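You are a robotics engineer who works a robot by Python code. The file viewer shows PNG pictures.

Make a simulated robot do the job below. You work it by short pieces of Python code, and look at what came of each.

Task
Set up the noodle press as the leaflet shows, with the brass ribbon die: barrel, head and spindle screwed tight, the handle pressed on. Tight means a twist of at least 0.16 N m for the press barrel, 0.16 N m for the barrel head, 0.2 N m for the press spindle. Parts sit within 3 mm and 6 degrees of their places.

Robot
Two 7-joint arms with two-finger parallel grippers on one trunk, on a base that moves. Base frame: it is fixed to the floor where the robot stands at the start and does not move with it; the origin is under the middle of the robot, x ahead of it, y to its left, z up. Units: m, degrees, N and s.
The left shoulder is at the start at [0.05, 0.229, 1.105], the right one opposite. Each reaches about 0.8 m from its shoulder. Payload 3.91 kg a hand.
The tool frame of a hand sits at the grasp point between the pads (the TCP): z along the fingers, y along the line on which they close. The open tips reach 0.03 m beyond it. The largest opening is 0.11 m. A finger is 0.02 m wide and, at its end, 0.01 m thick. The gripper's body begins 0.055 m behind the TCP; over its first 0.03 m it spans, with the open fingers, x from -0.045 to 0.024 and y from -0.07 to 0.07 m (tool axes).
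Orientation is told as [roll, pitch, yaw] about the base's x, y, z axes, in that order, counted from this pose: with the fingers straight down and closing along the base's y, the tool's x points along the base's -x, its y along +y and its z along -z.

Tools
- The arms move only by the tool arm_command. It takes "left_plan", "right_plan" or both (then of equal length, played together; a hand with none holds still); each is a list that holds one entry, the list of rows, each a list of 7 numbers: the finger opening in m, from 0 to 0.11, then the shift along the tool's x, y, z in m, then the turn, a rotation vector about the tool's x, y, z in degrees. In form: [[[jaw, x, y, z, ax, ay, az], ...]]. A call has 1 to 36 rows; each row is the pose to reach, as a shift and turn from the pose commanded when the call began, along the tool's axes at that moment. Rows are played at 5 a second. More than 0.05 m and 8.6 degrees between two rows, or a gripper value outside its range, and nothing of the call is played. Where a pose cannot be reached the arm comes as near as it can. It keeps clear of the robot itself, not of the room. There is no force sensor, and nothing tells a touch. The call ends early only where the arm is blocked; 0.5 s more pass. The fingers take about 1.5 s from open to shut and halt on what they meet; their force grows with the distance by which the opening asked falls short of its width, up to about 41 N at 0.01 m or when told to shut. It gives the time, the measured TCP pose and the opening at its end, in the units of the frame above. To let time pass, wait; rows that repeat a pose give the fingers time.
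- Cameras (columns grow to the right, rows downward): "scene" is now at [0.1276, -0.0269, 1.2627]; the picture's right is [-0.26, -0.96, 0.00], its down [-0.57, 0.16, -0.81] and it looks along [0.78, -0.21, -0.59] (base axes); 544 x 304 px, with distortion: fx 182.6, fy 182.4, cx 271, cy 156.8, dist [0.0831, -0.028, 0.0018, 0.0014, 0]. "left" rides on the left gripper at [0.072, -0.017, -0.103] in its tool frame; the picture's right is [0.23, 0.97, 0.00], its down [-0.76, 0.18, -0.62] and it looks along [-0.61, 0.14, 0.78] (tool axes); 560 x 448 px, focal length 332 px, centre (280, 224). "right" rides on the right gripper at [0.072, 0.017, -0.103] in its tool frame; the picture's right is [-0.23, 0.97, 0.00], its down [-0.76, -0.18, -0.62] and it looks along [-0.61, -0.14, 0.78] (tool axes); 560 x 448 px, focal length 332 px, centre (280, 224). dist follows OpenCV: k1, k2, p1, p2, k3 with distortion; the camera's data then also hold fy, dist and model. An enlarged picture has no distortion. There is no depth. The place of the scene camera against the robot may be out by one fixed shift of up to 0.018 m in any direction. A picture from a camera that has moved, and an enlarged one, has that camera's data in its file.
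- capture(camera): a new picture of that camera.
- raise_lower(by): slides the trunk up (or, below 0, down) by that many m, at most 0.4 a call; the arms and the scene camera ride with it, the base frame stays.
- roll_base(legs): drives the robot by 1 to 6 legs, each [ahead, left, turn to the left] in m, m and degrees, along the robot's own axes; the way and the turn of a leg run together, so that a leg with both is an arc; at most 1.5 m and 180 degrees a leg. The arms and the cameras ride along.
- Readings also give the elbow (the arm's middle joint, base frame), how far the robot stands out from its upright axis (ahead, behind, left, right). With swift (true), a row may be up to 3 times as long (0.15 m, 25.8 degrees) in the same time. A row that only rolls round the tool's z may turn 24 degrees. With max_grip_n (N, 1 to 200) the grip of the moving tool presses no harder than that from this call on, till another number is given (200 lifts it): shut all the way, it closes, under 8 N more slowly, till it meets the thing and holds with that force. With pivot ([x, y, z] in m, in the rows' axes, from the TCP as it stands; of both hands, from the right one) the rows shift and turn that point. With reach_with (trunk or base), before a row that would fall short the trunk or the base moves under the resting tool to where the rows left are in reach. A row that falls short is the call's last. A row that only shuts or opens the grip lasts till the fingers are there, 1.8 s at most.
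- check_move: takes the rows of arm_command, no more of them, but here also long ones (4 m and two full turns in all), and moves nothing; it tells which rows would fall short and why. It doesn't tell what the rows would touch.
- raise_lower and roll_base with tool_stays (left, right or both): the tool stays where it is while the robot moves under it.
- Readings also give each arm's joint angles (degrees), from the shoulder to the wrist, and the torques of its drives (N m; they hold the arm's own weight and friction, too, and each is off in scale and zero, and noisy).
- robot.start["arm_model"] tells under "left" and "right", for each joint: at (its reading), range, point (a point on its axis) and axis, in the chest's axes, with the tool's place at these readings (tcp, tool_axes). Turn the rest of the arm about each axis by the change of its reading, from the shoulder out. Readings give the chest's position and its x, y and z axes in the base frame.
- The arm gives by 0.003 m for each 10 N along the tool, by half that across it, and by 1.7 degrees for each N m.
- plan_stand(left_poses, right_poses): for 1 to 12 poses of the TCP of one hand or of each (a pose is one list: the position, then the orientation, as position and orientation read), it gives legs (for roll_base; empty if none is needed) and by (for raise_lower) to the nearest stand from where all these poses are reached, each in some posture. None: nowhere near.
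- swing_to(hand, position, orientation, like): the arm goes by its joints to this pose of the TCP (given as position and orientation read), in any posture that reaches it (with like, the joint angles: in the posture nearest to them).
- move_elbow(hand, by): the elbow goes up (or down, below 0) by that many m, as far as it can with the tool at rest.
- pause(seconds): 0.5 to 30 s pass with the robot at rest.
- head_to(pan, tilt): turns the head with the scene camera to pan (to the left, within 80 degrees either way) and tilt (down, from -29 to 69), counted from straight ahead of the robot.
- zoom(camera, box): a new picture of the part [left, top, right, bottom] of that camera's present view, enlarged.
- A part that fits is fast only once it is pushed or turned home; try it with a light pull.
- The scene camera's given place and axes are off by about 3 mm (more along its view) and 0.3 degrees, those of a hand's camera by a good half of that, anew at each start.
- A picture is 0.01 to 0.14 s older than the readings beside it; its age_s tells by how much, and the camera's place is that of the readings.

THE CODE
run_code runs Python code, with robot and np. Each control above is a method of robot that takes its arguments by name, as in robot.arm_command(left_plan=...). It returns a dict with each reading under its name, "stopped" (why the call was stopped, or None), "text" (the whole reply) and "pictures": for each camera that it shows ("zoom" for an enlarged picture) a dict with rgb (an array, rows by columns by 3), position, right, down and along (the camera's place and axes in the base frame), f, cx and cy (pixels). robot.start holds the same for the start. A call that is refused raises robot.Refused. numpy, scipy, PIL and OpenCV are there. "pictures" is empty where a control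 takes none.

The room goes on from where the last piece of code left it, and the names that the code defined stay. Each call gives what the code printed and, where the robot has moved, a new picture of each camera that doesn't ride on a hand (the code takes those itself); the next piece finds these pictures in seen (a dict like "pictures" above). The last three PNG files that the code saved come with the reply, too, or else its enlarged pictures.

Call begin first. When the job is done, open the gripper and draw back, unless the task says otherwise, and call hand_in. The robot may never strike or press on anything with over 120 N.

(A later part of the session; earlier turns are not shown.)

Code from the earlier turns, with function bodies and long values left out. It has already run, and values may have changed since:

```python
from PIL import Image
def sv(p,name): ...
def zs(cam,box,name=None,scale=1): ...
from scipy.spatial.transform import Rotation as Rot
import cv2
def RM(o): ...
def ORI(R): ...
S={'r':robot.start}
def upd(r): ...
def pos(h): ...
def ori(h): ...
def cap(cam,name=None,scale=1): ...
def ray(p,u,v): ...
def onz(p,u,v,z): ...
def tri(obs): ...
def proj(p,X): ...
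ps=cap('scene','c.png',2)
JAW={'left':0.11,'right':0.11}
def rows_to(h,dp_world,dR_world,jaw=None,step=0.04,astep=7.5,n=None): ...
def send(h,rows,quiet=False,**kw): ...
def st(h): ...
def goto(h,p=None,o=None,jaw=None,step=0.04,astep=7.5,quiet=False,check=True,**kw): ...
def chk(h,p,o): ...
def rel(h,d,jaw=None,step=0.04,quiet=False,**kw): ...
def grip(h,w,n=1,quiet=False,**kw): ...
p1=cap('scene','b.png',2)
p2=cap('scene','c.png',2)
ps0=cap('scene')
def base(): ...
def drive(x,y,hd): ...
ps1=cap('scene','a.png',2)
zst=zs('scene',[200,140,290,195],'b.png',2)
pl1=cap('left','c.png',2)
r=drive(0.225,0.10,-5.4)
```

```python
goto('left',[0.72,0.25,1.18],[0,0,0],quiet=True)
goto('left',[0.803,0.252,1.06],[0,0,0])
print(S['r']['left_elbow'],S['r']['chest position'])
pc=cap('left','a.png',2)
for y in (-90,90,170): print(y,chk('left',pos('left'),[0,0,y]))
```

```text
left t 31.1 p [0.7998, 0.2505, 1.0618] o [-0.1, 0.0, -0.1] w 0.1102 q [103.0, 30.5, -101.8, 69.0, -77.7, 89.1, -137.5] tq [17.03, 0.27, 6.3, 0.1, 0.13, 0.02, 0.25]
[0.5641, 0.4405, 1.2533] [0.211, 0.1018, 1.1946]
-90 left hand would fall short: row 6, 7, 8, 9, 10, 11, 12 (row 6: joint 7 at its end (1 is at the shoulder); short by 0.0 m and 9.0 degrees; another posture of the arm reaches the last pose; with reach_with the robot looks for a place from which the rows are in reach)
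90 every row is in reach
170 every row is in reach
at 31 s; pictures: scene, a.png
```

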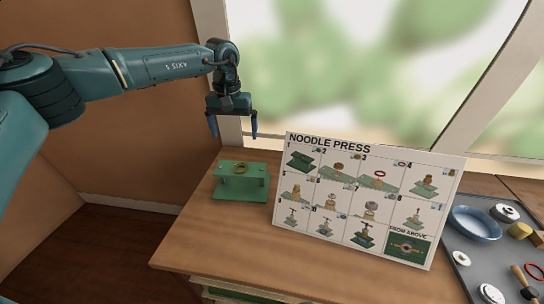

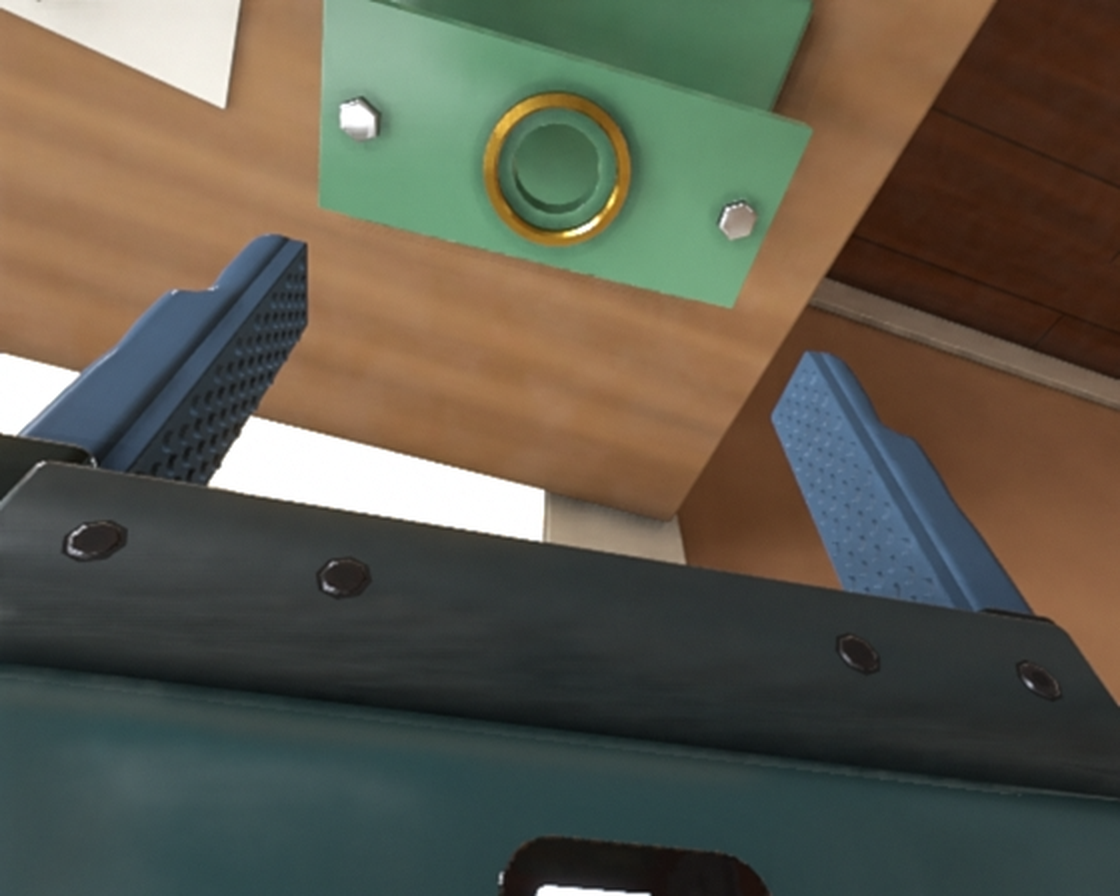

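```python
def settle(h,p,o,n=2,tol=0.0004,**kw):
    for i in range(n):
        e=np.array(p)-pos(h); a=np.degrees(np.linalg.norm(Rot.from_matrix(RM(o)@RM(ori(h)).T).as_rotvec()))
        if np.linalg.norm(e)<tol and a<0.25: break
        goto(h,p,o,quiet=True,**kw)
def view(h,X,half=60,name=None,scale=1):
    p=cap(h); u,v=proj(p,X)
    hw=half*1.25
    l=float(np.clip(u-hw,0,560-2*hw)); t=float(np.clip(v-half,0,448-2*half))
    z=zs(h,[round(l),round(t),round(l+2*hw),round(t+2*half)],name,scale)
    z['tp']=pos(h); z['to']=ori(h); z['full']=p; p['tp']=pos(h); p['to']=ori(h); z['h']=h; p['h']=h
    return z
RING=np.array([0.803,0.252,0.896])
CAL=[]
for (P,O) in [([0.803,0.252,1.06],[0,0,0]),([0.803,0.252,0.98],[0,0,0]),([0.803,0.252,0.98],[0,0,90]),([0.803,0.252,0.98],[0,0,180]),([0.803,0.252,0.98],[0,0,265]),([0.803,0.252,1.06],[0,0,265]),([0.803,0.252,1.06],[0,0,180]),([0.803,0.252,1.06],[0,0,90])]:
    r=goto('left',P,O,quiet=True); a=pos('left')
    if r['stopped']: break
    settle('left',P,O); b=pos('left')
    z=view('left',RING,60 if P[2]>1 else 80); CAL.append(z); print(a,b); st('left')
def mosaic(ims,name,cols=3,w=None):
    ims=[np.asarray(i).astype(np.uint8) for i in ims]
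    H=max(i.shape[0] for i in ims);W=max(i.shape[1] for i in ims);rows=(len(ims)+cols-1)//cols
    M=np.zeros((H*rows,W*cols,3),np.uint8)
    for k,i in enumerate(ims): M[(k//cols)*H:(k//cols)*H+i.shape[0],(k%cols)*W:(k%cols)*W+i.shape[1]]=i
    im=Image.fromarray(M)
    if w: im=im.resize((w,int(im.height*w/im.width)),Image.LANCZOS)
    im.save(name)
mosaic([c['rgb'] for c in CAL],'a.png',4,1600); mosaic([c['full']['rgb'] for c in CAL],'b.png',4,1600)
```

```text
[0.8032 0.2514 1.0602] [0.8015 0.2528 1.0596]
left t 32.9 p [0.8015, 0.2528, 1.0596] o [0.3, 0.5, 0.1] w 0.1102 q [102.6, 30.0, -102.0, 67.6, -77.7, 89.6, -138.3] tq [17.18, -0.13, 6.26, -0.63, 0.27, 0.1, 0.32]
[0.8048 0.2511 0.9776] [0.8035 0.2516 0.9805]
left t 34.9 p [0.8035, 0.2516, 0.9805] o [0.2, -0.1, -0.4] w 0.1102 q [95.0, 30.2, -103.7, 68.7, -82.2, 81.4, -137.7] tq [16.38, 0.44, 6.03, -0.14, 0.26, 0.0, 0.21]
[0.8033 0.2525 0.9803] [0.8019 0.2524 0.9803]
left t 38.5 p [0.8019, 0.2524, 0.9803] o [0.0, 0.4, 90.1] w 0.1102 q [98.1, 30.0, -108.8, 69.3, -77.7, 78.6, -47.7] tq [16.4, 0.11, 7.04, -0.74, 0.34, -0.09, 0.29]
[0.8042 0.2528 0.9789] [0.8054 0.2534 0.9811]
left t 42.6 p [0.8054, 0.2534, 0.9811] o [0.1, -0.4, -179.7] w 0.1102 q [98.6, 28.9, -111.8, 67.8, -75.7, 77.1, 41.4] tq [16.25, -0.22, 6.03, -0.72, 0.31, 0.16, 0.24]
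[0.8025 0.2516 0.9808] [0.8019 0.2515 0.9798]
left t 46.5 p [0.8019, 0.2515, 0.9798] o [-0.3, -0.2, -94.7] w 0.1102 q [101.0, 27.9, -116.9, 68.4, -72.1, 74.1, 126.1] tq [16.94, 0.01, 5.99, -1.17, 0.29, 0.16, 0.21]
[0.8033 0.2539 1.0614] [0.8038 0.2511 1.0589]
left t 49.0 p [0.8038, 0.2511, 1.0589] o [-0.3, -0.2, -95.2] w 0.1102 q [107.8, 28.1, -113.9, 67.6, -69.2, 82.7, 124.8] tq [16.16, -0.17, 5.9, -1.16, 0.19, 0.03, 0.26]
[0.8023 0.2488 1.0605] [0.8034 0.252  1.06  ]
left t 52.9 p [0.8034, 0.252, 1.06] o [-0.1, 0.0, 179.9] w 0.1102 q [105.8, 29.4, -108.6, 68.1, -73.4, 85.5, 41.2] tq [17.3, -0.23, 6.38, -1.08, 0.29, 0.13, 0.31]
[0.8008 0.252  1.0596] [0.802  0.2532 1.0596]
left t 56.9 p [0.802, 0.2532, 1.0596] o [-0.4, -0.1, 90.4] w 0.1102 q [102.4, 30.7, -102.5, 68.9, -78.1, 88.0, -47.5] tq [17.28, -0.36, 6.27, -0.49, 0.21, -0.01, 0.23]
at 57 s; pictures: scene, a.png, b.png
```

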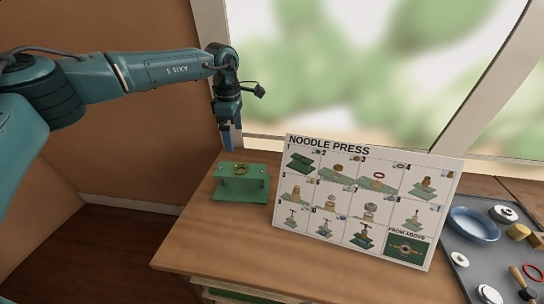

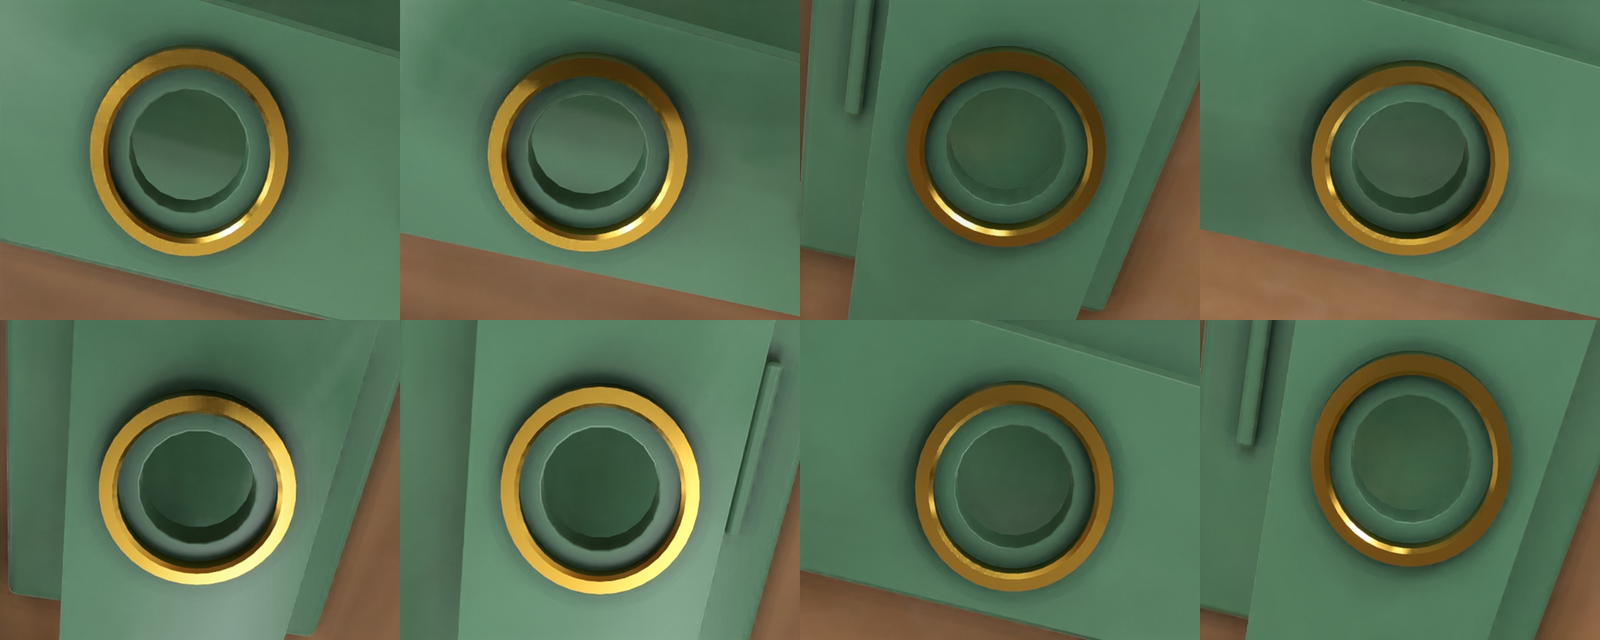

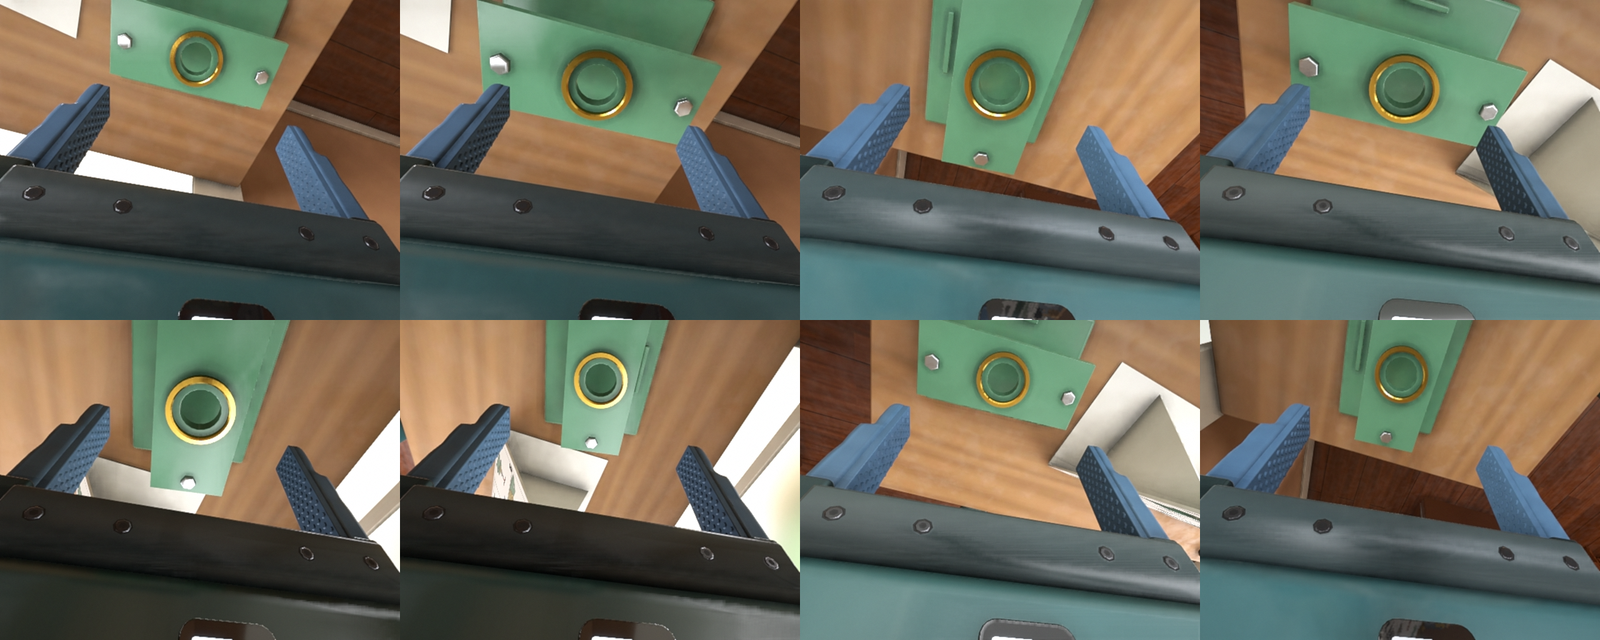

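```python
ms=[]
for z in CAL:
    p=z['full']; R=RM(p['to']); Rc=np.stack([p['right'],p['down'],p['along']],1)
    ms.append(np.concatenate([R.T@(p['position']-p['tp']),Rot.from_matrix(R.T@Rc).as_rotvec()]))
ms=np.array(ms); print(ms.mean(0),ms.std(0))
MOUNT={'left':ms.mean(0)}
CMD={}
RES=[]
def anchor(h,p,o,like=None):
    r=upd(robot.swing_to(hand=h,position=list(map(float,p)),orientation=list(map(float,o)),like=like or S['r'][h+'_joint angles']))
    CMD[h]=(np.array(p,float),RM(o)); 
    if r['stopped']: print('STOPPED',r['stopped'])
    res(h); return r
def res(h,show=True):
    p,R=CMD[h]; e=pos(h)-p; a=np.degrees(Rot.from_matrix(RM(ori(h))@R.T).as_rotvec())
    RES.append(np.concatenate([e*1000,a]))
    if show: print(h,'t',S['r']['t'],'cmd',p.round(4),ORI(R).round(1),'err mm',(e*1000).round(1),'deg',a.round(1),'w',S['r'][h+'_width'],'q',S['r'][h+'_joint angles'],'tq',S['r'][h+'_joint torques'])
def play(h,poses,show=True,**kw):
    # poses: list of (p,R,jaw)
    r=None
    for i in range(0,len(poses),36):
        p0,Rr=CMD[h]; ch=poses[i:i+36]
        rows=[[float(j)]+list(map(float,Rr.T@(p-p0)))+list(map(float,np.degrees(Rot.from_matrix(Rr.T@R).as_rotvec()))) for p,R,j in ch]
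        r=upd(robot.arm_command(**{h+'_plan':[rows]},**kw)); JAW[h]=ch[-1][2]
        CMD[h]=(np.array(ch[-1][0]),np.array(ch[-1][1]))
        head=r['text'].split('t: ')[0].strip()
        if head: print('NOTE',head[:500])
        if r['stopped'] or 'short' in r['text']:
            print('STOPPED',r['stopped']); res(h); CMD[h]=(pos(h),RM(ori(h))); r['bad']=True; return r
    res(h,show); return r
def path(p0,Ra,p1,Rb,jaw,step=0.04,astep=7.5,n=None):
    rv=Rot.from_matrix(Rb@Ra.T).as_rotvec()
    if n is None: n=int(max(1,np.ceil(np.linalg.norm(p1-p0)/step-1e-6),np.ceil(np.degrees(np.linalg.norm(rv))/astep-1e-6)))
    return [(p0+(p1-p0)*k/n,Rot.from_rotvec(rv*k/n).as_matrix()@Ra,jaw) for k in range(1,n+1)]
def mv(h,p=None,o=None,jaw=None,step=0.04,astep=7.5,show=True,hold=0,**kw):
    p0,Ra=CMD[h]; p1=p0 if p is None else np.array(p,float); Rb=Ra if o is None else RM(o)
    P=path(p0,Ra,p1,Rb,JAW[h] if jaw is None else jaw,step,astep)
    return play(h,P+[P[-1]]*hold,show,**kw)
def mrel(h,d,**kw): return mv(h,CMD[h][0]+np.array(d,float),**kw)
def jaw(h,w,n=1,show=True,**kw): return play(h,[(CMD[h][0],CMD[h][1],w)]*n,show,**kw)
def cp(h): return CMD[h][0].copy()
def co(h): return ORI(CMD[h][1])
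anchor('left',[0.803,0.252,1.06],[0,0,90])
RES.clear()
for d in [[0,0,-0.01],[0,0,0.01],[0.01,0,0],[-0.01,0,0],[0,0.01,0],[0,-0.01,0]]: mrel('left',d)
print(np.mean(RES,0),np.std(RES,0))
```

```text
[ 0.072  -0.0167 -0.103  -0.5668 -0.4493  1.2882] [0.001  0.001  0.0006 0.0019 0.002  0.0012]
left t 57.6 cmd [0.803 0.252 1.06 ] [ 0.  0. 90.] err mm [-1.4  0.3 -0.1] deg [ 0.   0.1 -0.1] w 0.1102 q [102.2, 30.2, -102.4, 68.2, -77.8, 88.3, -48.1] tq [17.03, 0.63, 6.54, -0.16, 0.16, 0.05, 0.21]
left t 58.2 cmd [0.803 0.252 1.05 ] [ 0.  0. 90.] err mm [ 1.6  0.6 -2.2] deg [0. 0. 0.] w 0.1102 q [101.1, 30.2, -102.7, 68.1, -78.5, 87.2, -48.1] tq [16.52, 0.2, 7.14, -0.9, 0.24, -0.01, 0.26]
left t 58.8 cmd [0.803 0.252 1.06 ] [ 0.  0. 90.] err mm [ 0.2 -0.8 -1.3] deg [0. 0. 0.] w 0.1102 q [102.0, 29.9, -102.3, 67.7, -78.0, 88.3, -48.1] tq [16.96, -0.33, 6.77, -1.2, 0.38, 0.02, 0.22]
left t 59.4 cmd [0.813 0.252 1.06 ] [ 0.  0. 90.] err mm [ 0.4 -1.1  0.2] deg [0.  0.1 0. ] w 0.1102 q [101.6, 28.3, -102.1, 63.9, -77.9, 88.7, -50.2] tq [17.0, 0.18, 6.38, -0.39, 0.19, 0.08, 0.23]
left t 60.1 cmd [0.803 0.252 1.06 ] [ 0.  0. 90.] err mm [ 0.3 -1.2 -0.1] deg [0. 0. 0.] w 0.1102 q [102.0, 29.9, -102.1, 67.6, -78.1, 88.5, -48.2] tq [16.88, 0.32, 6.77, -0.57, 0.34, 0.05, 0.21]
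left t 60.6 cmd [0.803 0.262 1.06 ] [ 0.  0. 90.] err mm [-0.4 -0.9  0.7] deg [0. 0. 0.] w 0.1102 q [102.1, 31.5, -102.1, 68.4, -78.3, 88.5, -48.9] tq [17.08, -0.25, 6.37, -0.71, 0.22, 0.06, 0.22]
left t 61.3 cmd [0.803 0.252 1.06 ] [ 0.  0. 90.] err mm [1.1 0.5 0.7] deg [0. 0. 0.] w 0.1102 q [102.0, 30.1, -101.9, 68.0, -78.2, 88.6, -48.0] tq [17.0, 0.17, 6.42, -0.07, 0.2, -0.06, 0.29]
[ 0.5333 -0.4833 -0.3333  0.      0.0167  0.    ] [0.6472 0.7426 1.0719 0.     0.0373 0.    ]
at 61 s; pictures: scene
```

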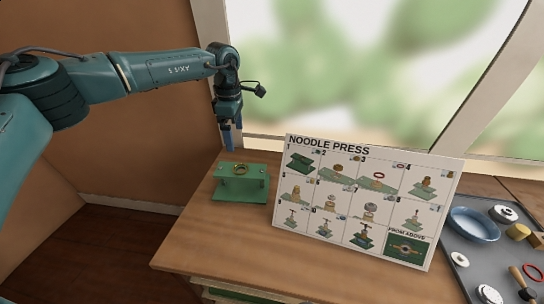

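```python
def view(h,X,half=60,name=None,scale=1):
    p=cap(h); u,v=proj(p,X)
    hw=half*1.25
    l=float(np.clip(u-hw,0,560-2*hw)); t=float(np.clip(v-half,0,448-2*half))
    z=zs(h,[round(l),round(t),round(l+2*hw),round(t+2*half)],name,scale)
    for q in (p,z): q['tp']=pos(h); q['to']=ori(h); q['h']=h; q['cmd']=(CMD[h][0].copy(),CMD[h][1].copy())
    z['full']=p
    return z
CAL2=[]; RES.clear()
for (P,O) in [([0.803,0.252,1.06],[0,0,90]),([0.803,0.252,1.06],[0,0,0]),([0.803,0.252,0.95],[0,0,0]),([0.803,0.252,0.95],[0,0,90]),([0.803,0.252,0.95],[0,0,179]),([0.803,0.252,0.95],[0,0,268]),([0.803,0.252,1.06],[0,0,268]),([0.803,0.252,1.06],[0,0,179]),([0.803,0.252,1.0],[0,0,90]),([0.77,0.252,0.97],[0,0,0]),([0.79,0.28,0.97],[0,0,0]),([0.76,0.252,0.97],[0,-20,0])]:
    r=mv('left',P,O,hold=2)
    if r.get('bad'): break
    z=view('left',RING,60 if P[2]>1 else 85); CAL2.append(z)
mv('left',[0.76,0.252,1.0],[0,0,0])
mosaic([c['rgb'] for c in CAL2],'a.png',4,1600); mosaic([c['full']['rgb'] for c in CAL2],'b.png',4,1600)
for z in CAL2:
    p=z['full']; P,R=p['cmd']; Rc=np.stack([p['right'],p['down'],p['along']],1)
    print((R.T@(p['position']-P)*1000).round(1),np.degrees(Rot.from_matrix(R.T@Rc@Rot.from_rotvec(MOUNT['left'][3:]).as_matrix().T).as_rotvec()).round(2), z['position']-p['position'])
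```

```text
left t 61.9 cmd [0.803 0.252 1.06 ] [ 0.  0. 90.] err mm [1.  0.9 0.7] deg [0. 0. 0.] w 0.1102 q [102.0, 30.2, -101.9, 68.1, -78.2, 88.6, -48.0] tq [16.81, 0.13, 6.53, -0.22, 0.29, 0.01, 0.25]
left t 64.8 cmd [0.803 0.252 1.06 ] [0. 0. 0.] err mm [-1.1 -0.4 -0.3] deg [-0.2 -0.1  0.1] w 0.1102 q [98.9, 30.9, -96.3, 68.5, -82.1, 91.1, -137.4] tq [16.56, 0.41, 6.25, -0.33, 0.3, 0.05, 0.3]
left t 66.0 cmd [0.803 0.252 0.95 ] [0. 0. 0.] err mm [0.2 2.  0.7] deg [-0.2 -0.1  0.2] w 0.1102 q [90.5, 30.4, -102.0, 67.9, -85.0, 79.1, -137.5] tq [17.19, 0.44, 6.08, 0.53, 0.24, 0.01, 0.37]
left t 68.8 cmd [0.803 0.252 0.95 ] [ 0.  0. 90.] err mm [ 0.7 -0.1 -0.2] deg [-0.1 -0.1  0. ] w 0.1102 q [90.6, 30.0, -102.3, 67.8, -85.0, 79.0, -47.5] tq [16.53, 0.91, 6.35, 0.26, 0.21, -0.02, 0.16]
left t 71.7 cmd [0.803 0.252 0.95 ] [  0.   0. 179.] err mm [0.2 0.3 0.1] deg [-0.  -0.1  0.1] w 0.1102 q [90.9, 29.8, -103.6, 67.5, -84.1, 78.3, 41.4] tq [16.73, 0.2, 6.15, 0.4, 0.21, 0.03, 0.22]
left t 74.6 cmd [0.803 0.252 0.95 ] [  0.   0. -92.] err mm [-1.1  0.5  0.3] deg [-0.1 -0.1  0.2] w 0.1102 q [92.1, 29.5, -107.0, 67.7, -82.1, 75.9, 130.4] tq [16.32, -0.19, 6.1, -0.29, 0.22, 0.14, 0.26]
left t 75.8 cmd [0.803 0.252 1.06 ] [  0.   0. -92.] err mm [-1.4 -2.5  3.3] deg [-0.1 -0.1  0.1] w 0.1102 q [102.1, 30.1, -102.8, 68.7, -77.8, 87.6, 130.4] tq [16.09, 0.34, 6.3, -0.88, 0.26, 0.09, 0.22]
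left t 78.6 cmd [0.803 0.252 1.06 ] [  0.   0. 179.] err mm [-0.6 -0.8 -0.3] deg [ 0.   0.1 -0.2] w 0.1102 q [99.3, 30.6, -98.7, 68.4, -81.1, 89.4, 41.3] tq [16.38, 0.11, 6.28, -0.24, 0.25, 0.01, 0.28]
left t 81.5 cmd [0.803 0.252 1.   ] [ 0.  0. 90.] err mm [ 0.1 -0.9  1.8] deg [-0.1  0.1 -0. ] w 0.1102 q [91.8, 30.9, -96.8, 68.8, -86.3, 85.1, -47.1] tq [16.2, 0.17, 6.39, -0.11, 0.26, 0.04, 0.32]
left t 84.4 cmd [0.77  0.252 0.97 ] [0. 0. 0.] err mm [0.1 0.2 0.9] deg [-0.1  0.  -0.2] w 0.1102 q [88.2, 35.7, -96.8, 79.4, -90.1, 81.8, -131.0] tq [15.62, 0.51, 6.8, 0.43, 0.22, 0.11, 0.32]
left t 85.2 cmd [0.79 0.28 0.97] [0. 0. 0.] err mm [-1.1  1.   0. ] deg [-0.1  0.  -0.1] w 0.1102 q [87.9, 36.8, -96.4, 74.4, -89.5, 82.0, -137.2] tq [16.33, 0.69, 6.7, 0.71, 0.14, 0.08, 0.35]
left t 86.3 cmd [0.76  0.252 0.97 ] [  0. -20.  -0.] err mm [-0.5  3.1  1.5] deg [0.3 0.1 0.1] w 0.1102 q [88.5, 44.0, -99.7, 100.0, -111.6, 71.0, -113.5] tq [14.44, 0.36, 7.06, 0.79, 0.05, 0.02, 0.24]
left t 87.4 cmd [0.76  0.252 1.   ] [-0.  0.  0.] err mm [0.  0.8 0.5] deg [0.1 0.1 0.1] w 0.1102 q [91.0, 37.3, -95.5, 83.1, -88.5, 85.4, -128.9] tq [15.52, 0.44, 6.46, 0.14, 0.29, 0.1, 0.29]
[  73.2  -16.9 -103.3] [ 0.05 -0.09 -0.15] [0. 0. 0.]
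[  74.7  -17.4 -103.3] [ 0.28 -0.12 -0.04] [0. 0. 0.]
[  71.8  -16.5 -102.8] [ 0.28 -0.04 -0.2 ] [0. 0. 0.]
[  73.6  -18.1 -103.3] [ 0.13 -0.07 -0.02] [0. 0. 0.]
[  72.7  -16.5 -101.2] [ 0.02 -0.1  -0.1 ] [0. 0. 0.]
[  72.2  -16.9 -103. ] [-0.04 -0.14 -0.18] [0. 0. 0.]
[  68.3  -17.3 -104.5] [-0.04 -0.17 -0.04] [0. 0. 0.]
[  72.8  -15.3 -102.6] [ 0.06 -0.2   0.1 ] [0. 0. 0.]
[  74.4  -16.6 -105.3] [-0.09  0.02  0.  ] [0. 0. 0.]
[  72.9  -17.6 -103.5] [ 0.01 -0.16  0.12] [0. 0. 0.]
[  74.5  -14.9 -102.7] [ 0.12 -0.13  0.  ] [0. 0. 0.]
[  72.6  -15.6 -103.9] [-0.26  0.05  0.01] [0. 0. 0.]
at 87 s; pictures: scene, a.png, b.png
```

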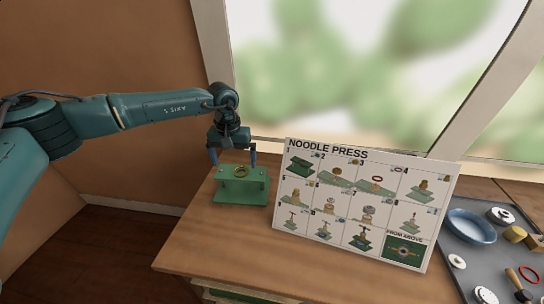

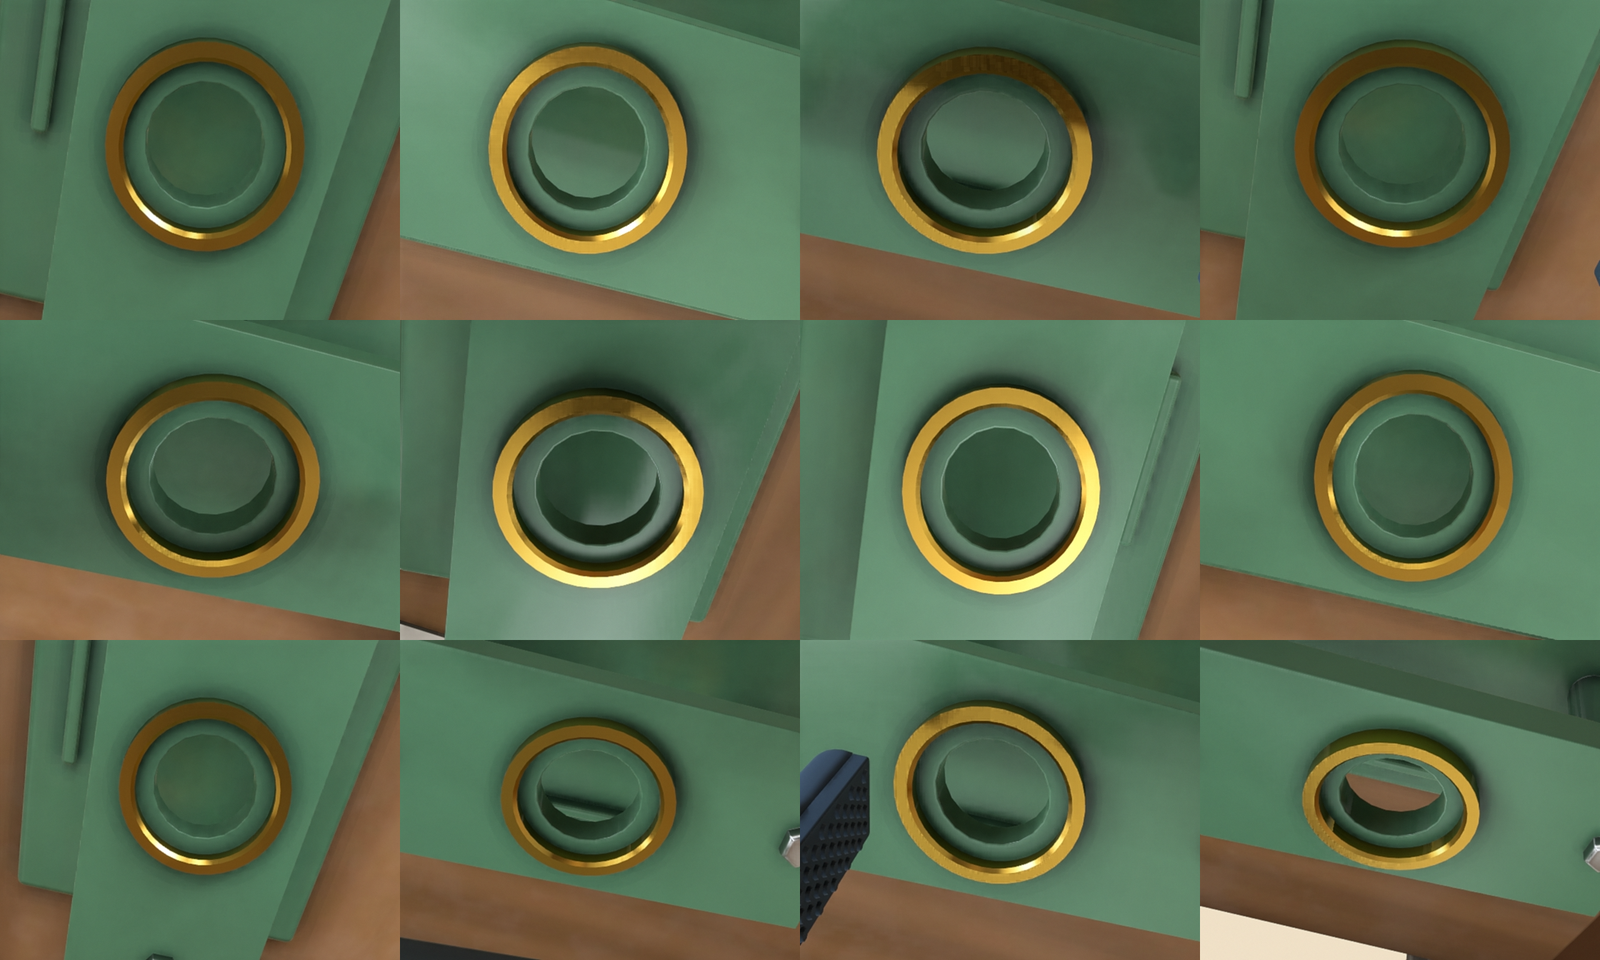

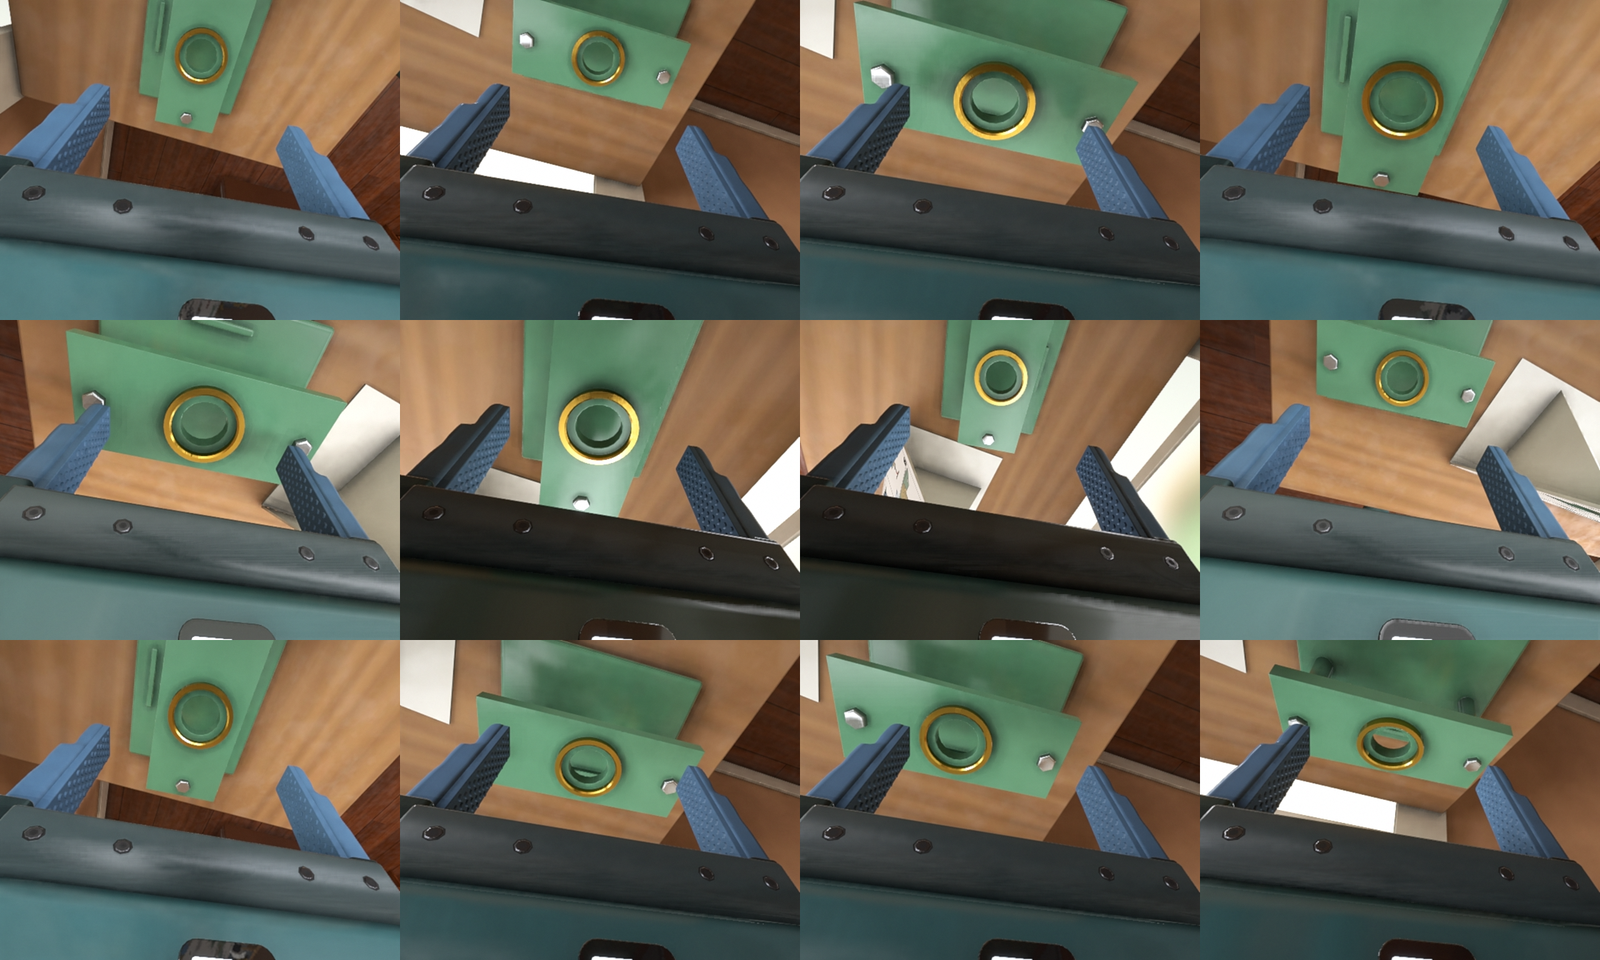

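```python
from scipy.optimize import least_squares
from scipy import ndimage as ndi
def ringpts(z):
    im=cv2.GaussianBlur(np.asarray(z['rgb']).astype(np.float32),(0,0),1.0)
    c=(im[...,0]-im[...,1])/(im[...,0]+im[...,1]+10); yel=(im[...,1]-im[...,2])/(im[...,1]+im[...,2]+10)
    m=((c>0.04)&(yel>0.2)).astype(np.uint8)
    m=cv2.morphologyEx(m,cv2.MORPH_CLOSE,np.ones((5,5),np.uint8))
    cs,_=cv2.findContours(m,cv2.RETR_EXTERNAL,cv2.CHAIN_APPROX_NONE)
    uv=proj(z,RING); cs=[k for k in cs if len(k)>300]
    k=min(cs,key=lambda k:np.linalg.norm(k[:,0].mean(0)-uv))
    hull=cv2.convexHull(k); mm=np.zeros_like(m); cv2.fillConvexPoly(mm,hull,1)
    k=cv2.findContours(mm,cv2.RETR_EXTERNAL,cv2.CHAIN_APPROX_NONE)[0][0][:,0].astype(float)
    return k[::max(1,len(k)//60)]+0.5
for z in CAL2: z['pts']=ringpts(z)
M0=np.concatenate([[0.072,-0.0167,-0.103],MOUNT['left'][3:]])
def campose(z,m,mode):
    P,R=z['cmd']
    if mode=='c': R=RM(z['to'])
    if mode=='a':
        Rc=np.stack([z['right'],z['down'],z['along']],1); R=Rc@Rot.from_rotvec(M0[3:]).as_matrix().T; P=z['position']-R@M0[:3]
    return P+R@m[:3], R@Rot.from_rotvec(m[3:]).as_matrix()
def hit(z,pts,C,Rc,zz):
    d=np.c_[(pts[:,0]-z['cx'])/z['f'],(pts[:,1]-z['cy'])/z['f'],np.ones(len(pts))]@Rc.T
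    return C+d*((zz-C[2])/d[:,2])[:,None]
def resid(x,mode,per=False):
    m=M0+x[:6]; out=[]
    for z in CAL2:
        C,Rc=campose(z,m,mode); X=hit(z,z['pts'],C,Rc,x[8]); out.append((np.linalg.norm(X[:,:2]-x[6:8],axis=1)-x[9])*1000)
    if per: return [o.std().round(2) for o in out]
    return np.concatenate(out+[x[:3]/0.002*1.5,x[3:6]/0.004*1.5])
FIT={}
for mode in 'abc':
    s=least_squares(resid,np.r_[np.zeros(6),0.803,0.252,0.896,0.029],args=(mode,),loss='soft_l1',f_scale=0.5); FIT[mode]=s.x
    print(mode,(s.x[:3]*1000).round(2),np.degrees(s.x[3:6]).round(2),s.x[6:].round(5),np.std(s.fun).round(3),resid(s.x,mode,True))
```

```text
a [ 0.19  0.27 -3.2 ] [-0.05 -0.25 -0.01] [0.8028 0.2488 0.9052 0.028 ] 0.733 [np.float64(0.29), np.float64(0.82), np.float64(0.67), np.float64(0.39), np.float64(0.35), np.float64(1.05), np.float64(1.15), np.float64(0.19), np.float64(0.31), np.float64(0.33), np.float64(0.73), np.float64(0.63)]
b [-0.18  0.8   0.62] [-0.07 -0.38  0.01] [0.8027 0.2496 0.9044 0.0275] 1.164 [np.float64(0.37), np.float64(0.95), np.float64(0.97), np.float64(0.82), np.float64(0.53), np.float64(1.11), np.float64(2.84), np.float64(0.33), np.float64(0.41), np.float64(0.51), np.float64(0.98), np.float64(1.17)]
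c [-0.32  0.45  0.76] [-0.08 -0.23 -0.  ] [0.8027 0.2494 0.9038 0.0276] 1.137 [np.float64(0.4), np.float64(0.91), np.float64(0.97), np.float64(0.76), np.float64(0.39), np.float64(1.13), np.float64(2.92), np.float64(0.34), np.float64(0.29), np.float64(0.52), np.float64(0.97), np.float64(0.77)]
at 87 s; pictures: none, as the robot has not moved
```

```python
def circfit(XY):
    A=np.c_[2*XY,np.ones(len(XY))]; s=np.linalg.lstsq(A,(XY**2).sum(1),rcond=None)[0]; r=np.sqrt(s[2]+s[0]**2+s[1]**2)
    f=least_squares(lambda q:(np.linalg.norm(XY-q[:2],axis=1)-q[2])*1000,[s[0],s[1],r],loss='soft_l1',f_scale=0.15)
    return f.x,np.std(f.fun)
for z in CAL2:
    o=[]
    for mode in 'abc':
        x=FIT[mode]; C,Rc=campose(z,M0+x[:6],mode); q,e=circfit(hit(z,z['pts'],C,Rc,x[8])[:,:2]); o.append(((q-[x[6],x[7],x[9]])*1000).round(1))
    print(z['cmd'][0],ORI(z['cmd'][1]).round(),*o,round(e,2),'read err',((z['tp']-z['cmd'][0])*1000).round(1))
```

```text
[0.803 0.252 1.06 ] [ 0.  0. 90.] [-0.2  0.3  0. ] [-0.4  0.3  0.1] [-0.5  0.2  0.1] 0.06 read err [1.  0.9 0.7]
[0.803 0.252 1.06 ] [0. 0. 0.] [-1.  -0.6  0.1] [1.2 0.6 0.2] [1.3 0.3 0.2] 0.07 read err [-1.1 -0.4 -0.3]
[0.803 0.252 0.95 ] [0. 0. 0.] [ 0.3 -0.9  0. ] [-0.5 -1.3  0. ] [-0.3 -1.3  0. ] 0.09 read err [0.2 2.  0.7]
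[0.803 0.252 0.95 ] [ 0.  0. 90.] [0.4 0.4 0.2] [-1.2  0.2  0. ] [-1.   0.3  0.1] 0.06 read err [ 0.7 -0.1 -0.2]
[0.803 0.252 0.95 ] [  0.   0. 179.] [ 0.5 -0.1 -0.2] [ 0.  -0.8  0. ] [ 0.1 -0.6  0. ] 0.09 read err [0.2 0.3 0.1]
[0.803 0.252 0.95 ] [  0.   0. -92.] [ 0.1 -0.1 -0.2] [ 0.2  0.1 -0.3] [ 0.2  0.2 -0.3] 1.08 read err [-1.1  0.5  0.3]
[0.803 0.252 1.06 ] [  0.   0. -92.] [-0.8 -0.2 -1. ] [-0.2  3.8 -1. ] [ 0.2  3.9 -1. ] 0.92 read err [-1.4 -2.5  3.3]
[0.803 0.252 1.06 ] [  0.   0. 179.] [0.2 0.1 0. ] [0.4 0.3 0.2] [0.3 0.3 0.2] 0.06 read err [-0.6 -0.8 -0.3]
[0.803 0.252 1.   ] [ 0.  0. 90.] [-0.4 -0.1  0.2] [ 0.3  0.5 -0.1] [ 0.1  0.4 -0.1] 0.08 read err [ 0.1 -0.9  1.8]
[0.77  0.252 0.97 ] [0. 0. 0.] [ 0.3 -0.3  0.1] [-0.7  0.  -0.1] [-0.7 -0.  -0.1] 0.09 read err [0.1 0.2 0.9]
[0.79 0.28 0.97] [0. 0. 0.] [-0.3  1.   0.1] [ 1.2 -0.7  0.1] [ 1.1 -0.7  0.1] 0.07 read err [-1.1  1.   0. ]
[0.76  0.252 0.97 ] [  0. -20.  -0.] [0.  0.9 0.3] [ 0.  -1.7  0.2] [ 0.  -1.1  0.1] 0.09 read err [-0.5  3.1  1.5]
at 87 s; pictures: none, as the robot has not moved
```

```python
def ringpts2(z):
    im=cv2.GaussianBlur(np.asarray(z['rgb']).astype(np.float32),(0,0),1.0)
    c=(im[...,0]-im[...,1])/(im[...,0]+im[...,1]+10); yel=(im[...,1]-im[...,2])/(im[...,1]+im[...,2]+10)
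    m=(((c>0.04)&(yel>0.2))|((im[...,0]>200)&(im[...,0]-im[...,2]>50)&(im[...,1]>170))).astype(np.uint8)
    m=cv2.morphologyEx(m,cv2.MORPH_CLOSE,np.ones((5,5),np.uint8))
    cs,_=cv2.findContours(m,cv2.RETR_EXTERNAL,cv2.CHAIN_APPROX_NONE)
    uv=proj(z,RING); cs=[k for k in cs if len(k)>300]
    k=min(cs,key=lambda k:np.linalg.norm(k[:,0].mean(0)-uv))[:,0].astype(float)
    return k[::max(1,len(k)//60)]+0.5
for z in CAL2+CAL:
    z['pts']=ringpts2(z) if len(ringpts2(z))>0 else z['pts']
    if 'cmd' not in z: z['cmd']=(z['tp'],RM(z['to']))
good=[]
for z in CAL2+CAL:
    x=FIT['a']; C,Rc=campose(z,M0+x[:6],'a'); q,e=circfit(hit(z,z['pts'],C,Rc,x[8])[:,:2])
    if e>0.2:
        z['pts']=ringpts(z); q,e=circfit(hit(z,z['pts'],C,Rc,x[8])[:,:2])
    if e<0.2: good.append(z)
print(len(good))
def resid2(x):
    m=M0+x[:6]; out=[]; nz=x[10:].reshape(-1,3)
    for z,n in zip(good,nz):
        C,Rc=campose(z,m,'a'); X=hit(z,z['pts'],C+n,Rc,x[8]); out.append((np.linalg.norm(X[:,:2]-x[6:8],axis=1)-x[9])/0.0003)
    return np.concatenate(out+[x[:3]/0.0015,x[3:6]/0.003,x[10:]/0.0006])
s=least_squares(resid2,np.r_[np.zeros(6),0.803,0.249,0.904,0.028,np.zeros(3*len(good))],x_scale=0.001)
cov=np.linalg.inv(s.jac.T@s.jac); sd=np.sqrt(np.diag(cov))
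print((s.x[:3]*1000).round(2),np.degrees(s.x[3:6]).round(2),s.x[6:10].round(5)); print((sd[:10]*1000).round(2)); print((s.x[10:].reshape(-1,3).std(0)*1000))
ML=M0+s.x[:6]
p=CAL2[0]['full']
for m in (M0,ML):
    print(hit(p,np.array([[307,243],[308,325],[808,352],[772,416]])/2,m[:3],Rot.from_rotvec(m[3:]).as_matrix(),0.03))
za=zs('left',[110,100,190,180],'a.png'); zb=zs('left',[360,160,440,240],'b.png')
```

```text
20
[ 0.24  0.08 -0.46] [-0.02 -0.2  -0.07] [0.8026 0.2486 0.9025 0.028 ]
[0.37 0.39 1.21 1.51 1.68 2.65 0.14 0.14 1.22 0.08]
[0.5181 0.6306 0.5616]
[[ 0.0097 -0.0555  0.03  ]
 [-0.0096 -0.0554  0.03  ]
 [ 0.0094  0.0565  0.03  ]
 [-0.0093  0.056   0.03  ]]
[[ 0.0092 -0.0559  0.03  ]
 [-0.0102 -0.0558  0.03  ]
 [ 0.009   0.0566  0.03  ]
 [-0.0098  0.0562  0.03  ]]
at 87 s; pictures: a.png, b.png
```

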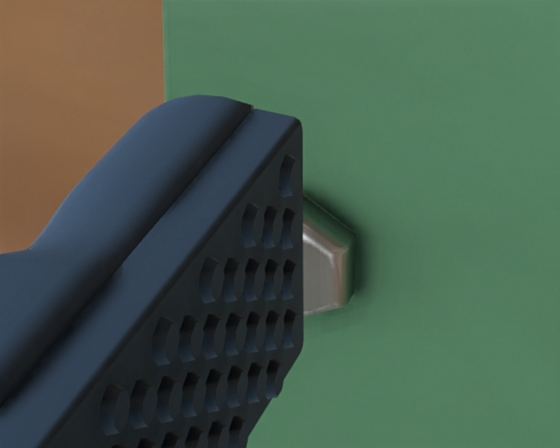

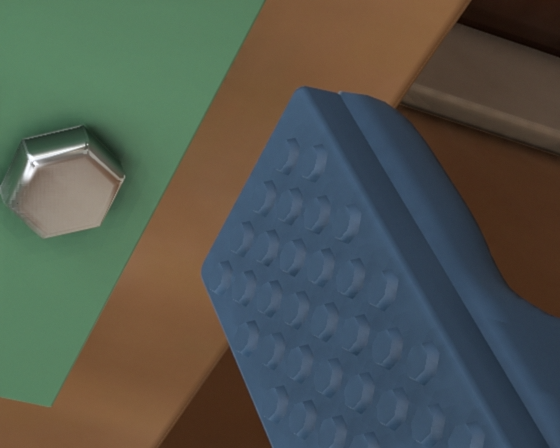

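```python
MNT={'left':ML}
def fix(p):
    if p.get('fixed'): return p
    Rc=np.stack([p['right'],p['down'],p['along']],1); R=Rc@Rot.from_rotvec(M0[3:]).as_matrix().T; P=p['position']-R@M0[:3]
    q=dict(p); Rn=R@Rot.from_rotvec(ML[3:]).as_matrix(); q['position']=P+R@ML[:3]; q['right'],q['down'],q['along']=Rn.T; q['fixed']=True; q['toolP']=P; q['toolR']=R
    return q
def tf(p):
    q=dict(p); Rn=Rot.from_rotvec(ML[3:]).as_matrix(); q['position']=ML[:3].copy(); q['right'],q['down'],q['along']=Rn.T; q['fixed']=True
    return q
def circ(c,r,z,n=90):
    a=np.linspace(0,2*np.pi,n); return np.c_[c[0]+r*np.cos(a),c[1]+r*np.sin(a),np.full(n,z)]
COL=[(255,0,0),(0,255,255),(255,255,0),(255,0,255),(0,255,0),(255,255,255),(0,0,255)]
def over(p,curves=(),name=None,scale=2,grid=False,gain=1.0):
    im=cv2.resize(np.clip(np.asarray(p['rgb']).astype(float)*gain,0,255).astype(np.uint8),None,fx=scale,fy=scale,interpolation=cv2.INTER_CUBIC)
    for k,c in enumerate(curves):
        uv=proj(p,np.atleast_2d(c))*scale-0.5
        for u in uv: cv2.circle(im,(int(round(u[0]*16)),int(round(u[1]*16))),16 if len(uv)>5 else 48,COL[k%7],-1,cv2.LINE_AA,4)
    if name: Image.fromarray(im).save(name)
    return im
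RC=np.array([0.8026,0.2486]); ZR=0.9025
cs=[circ(RC,0.028,ZR),circ(RC,0.0238,ZR),circ(RC,0.028,ZR-0.006),circ(RC,0.0165,ZR-0.006),circ(RC,0.0225,ZR-0.006)]
over(fix(CAL2[11]),cs,'a.png',gain=1.3); over(fix(CAL2[7]),cs,'b.png',gain=1.3); over(fix(CAL2[4]),cs,'c.png',gain=1.3);
```

```text
at 87 s; pictures: a.png, b.png, c.png
```

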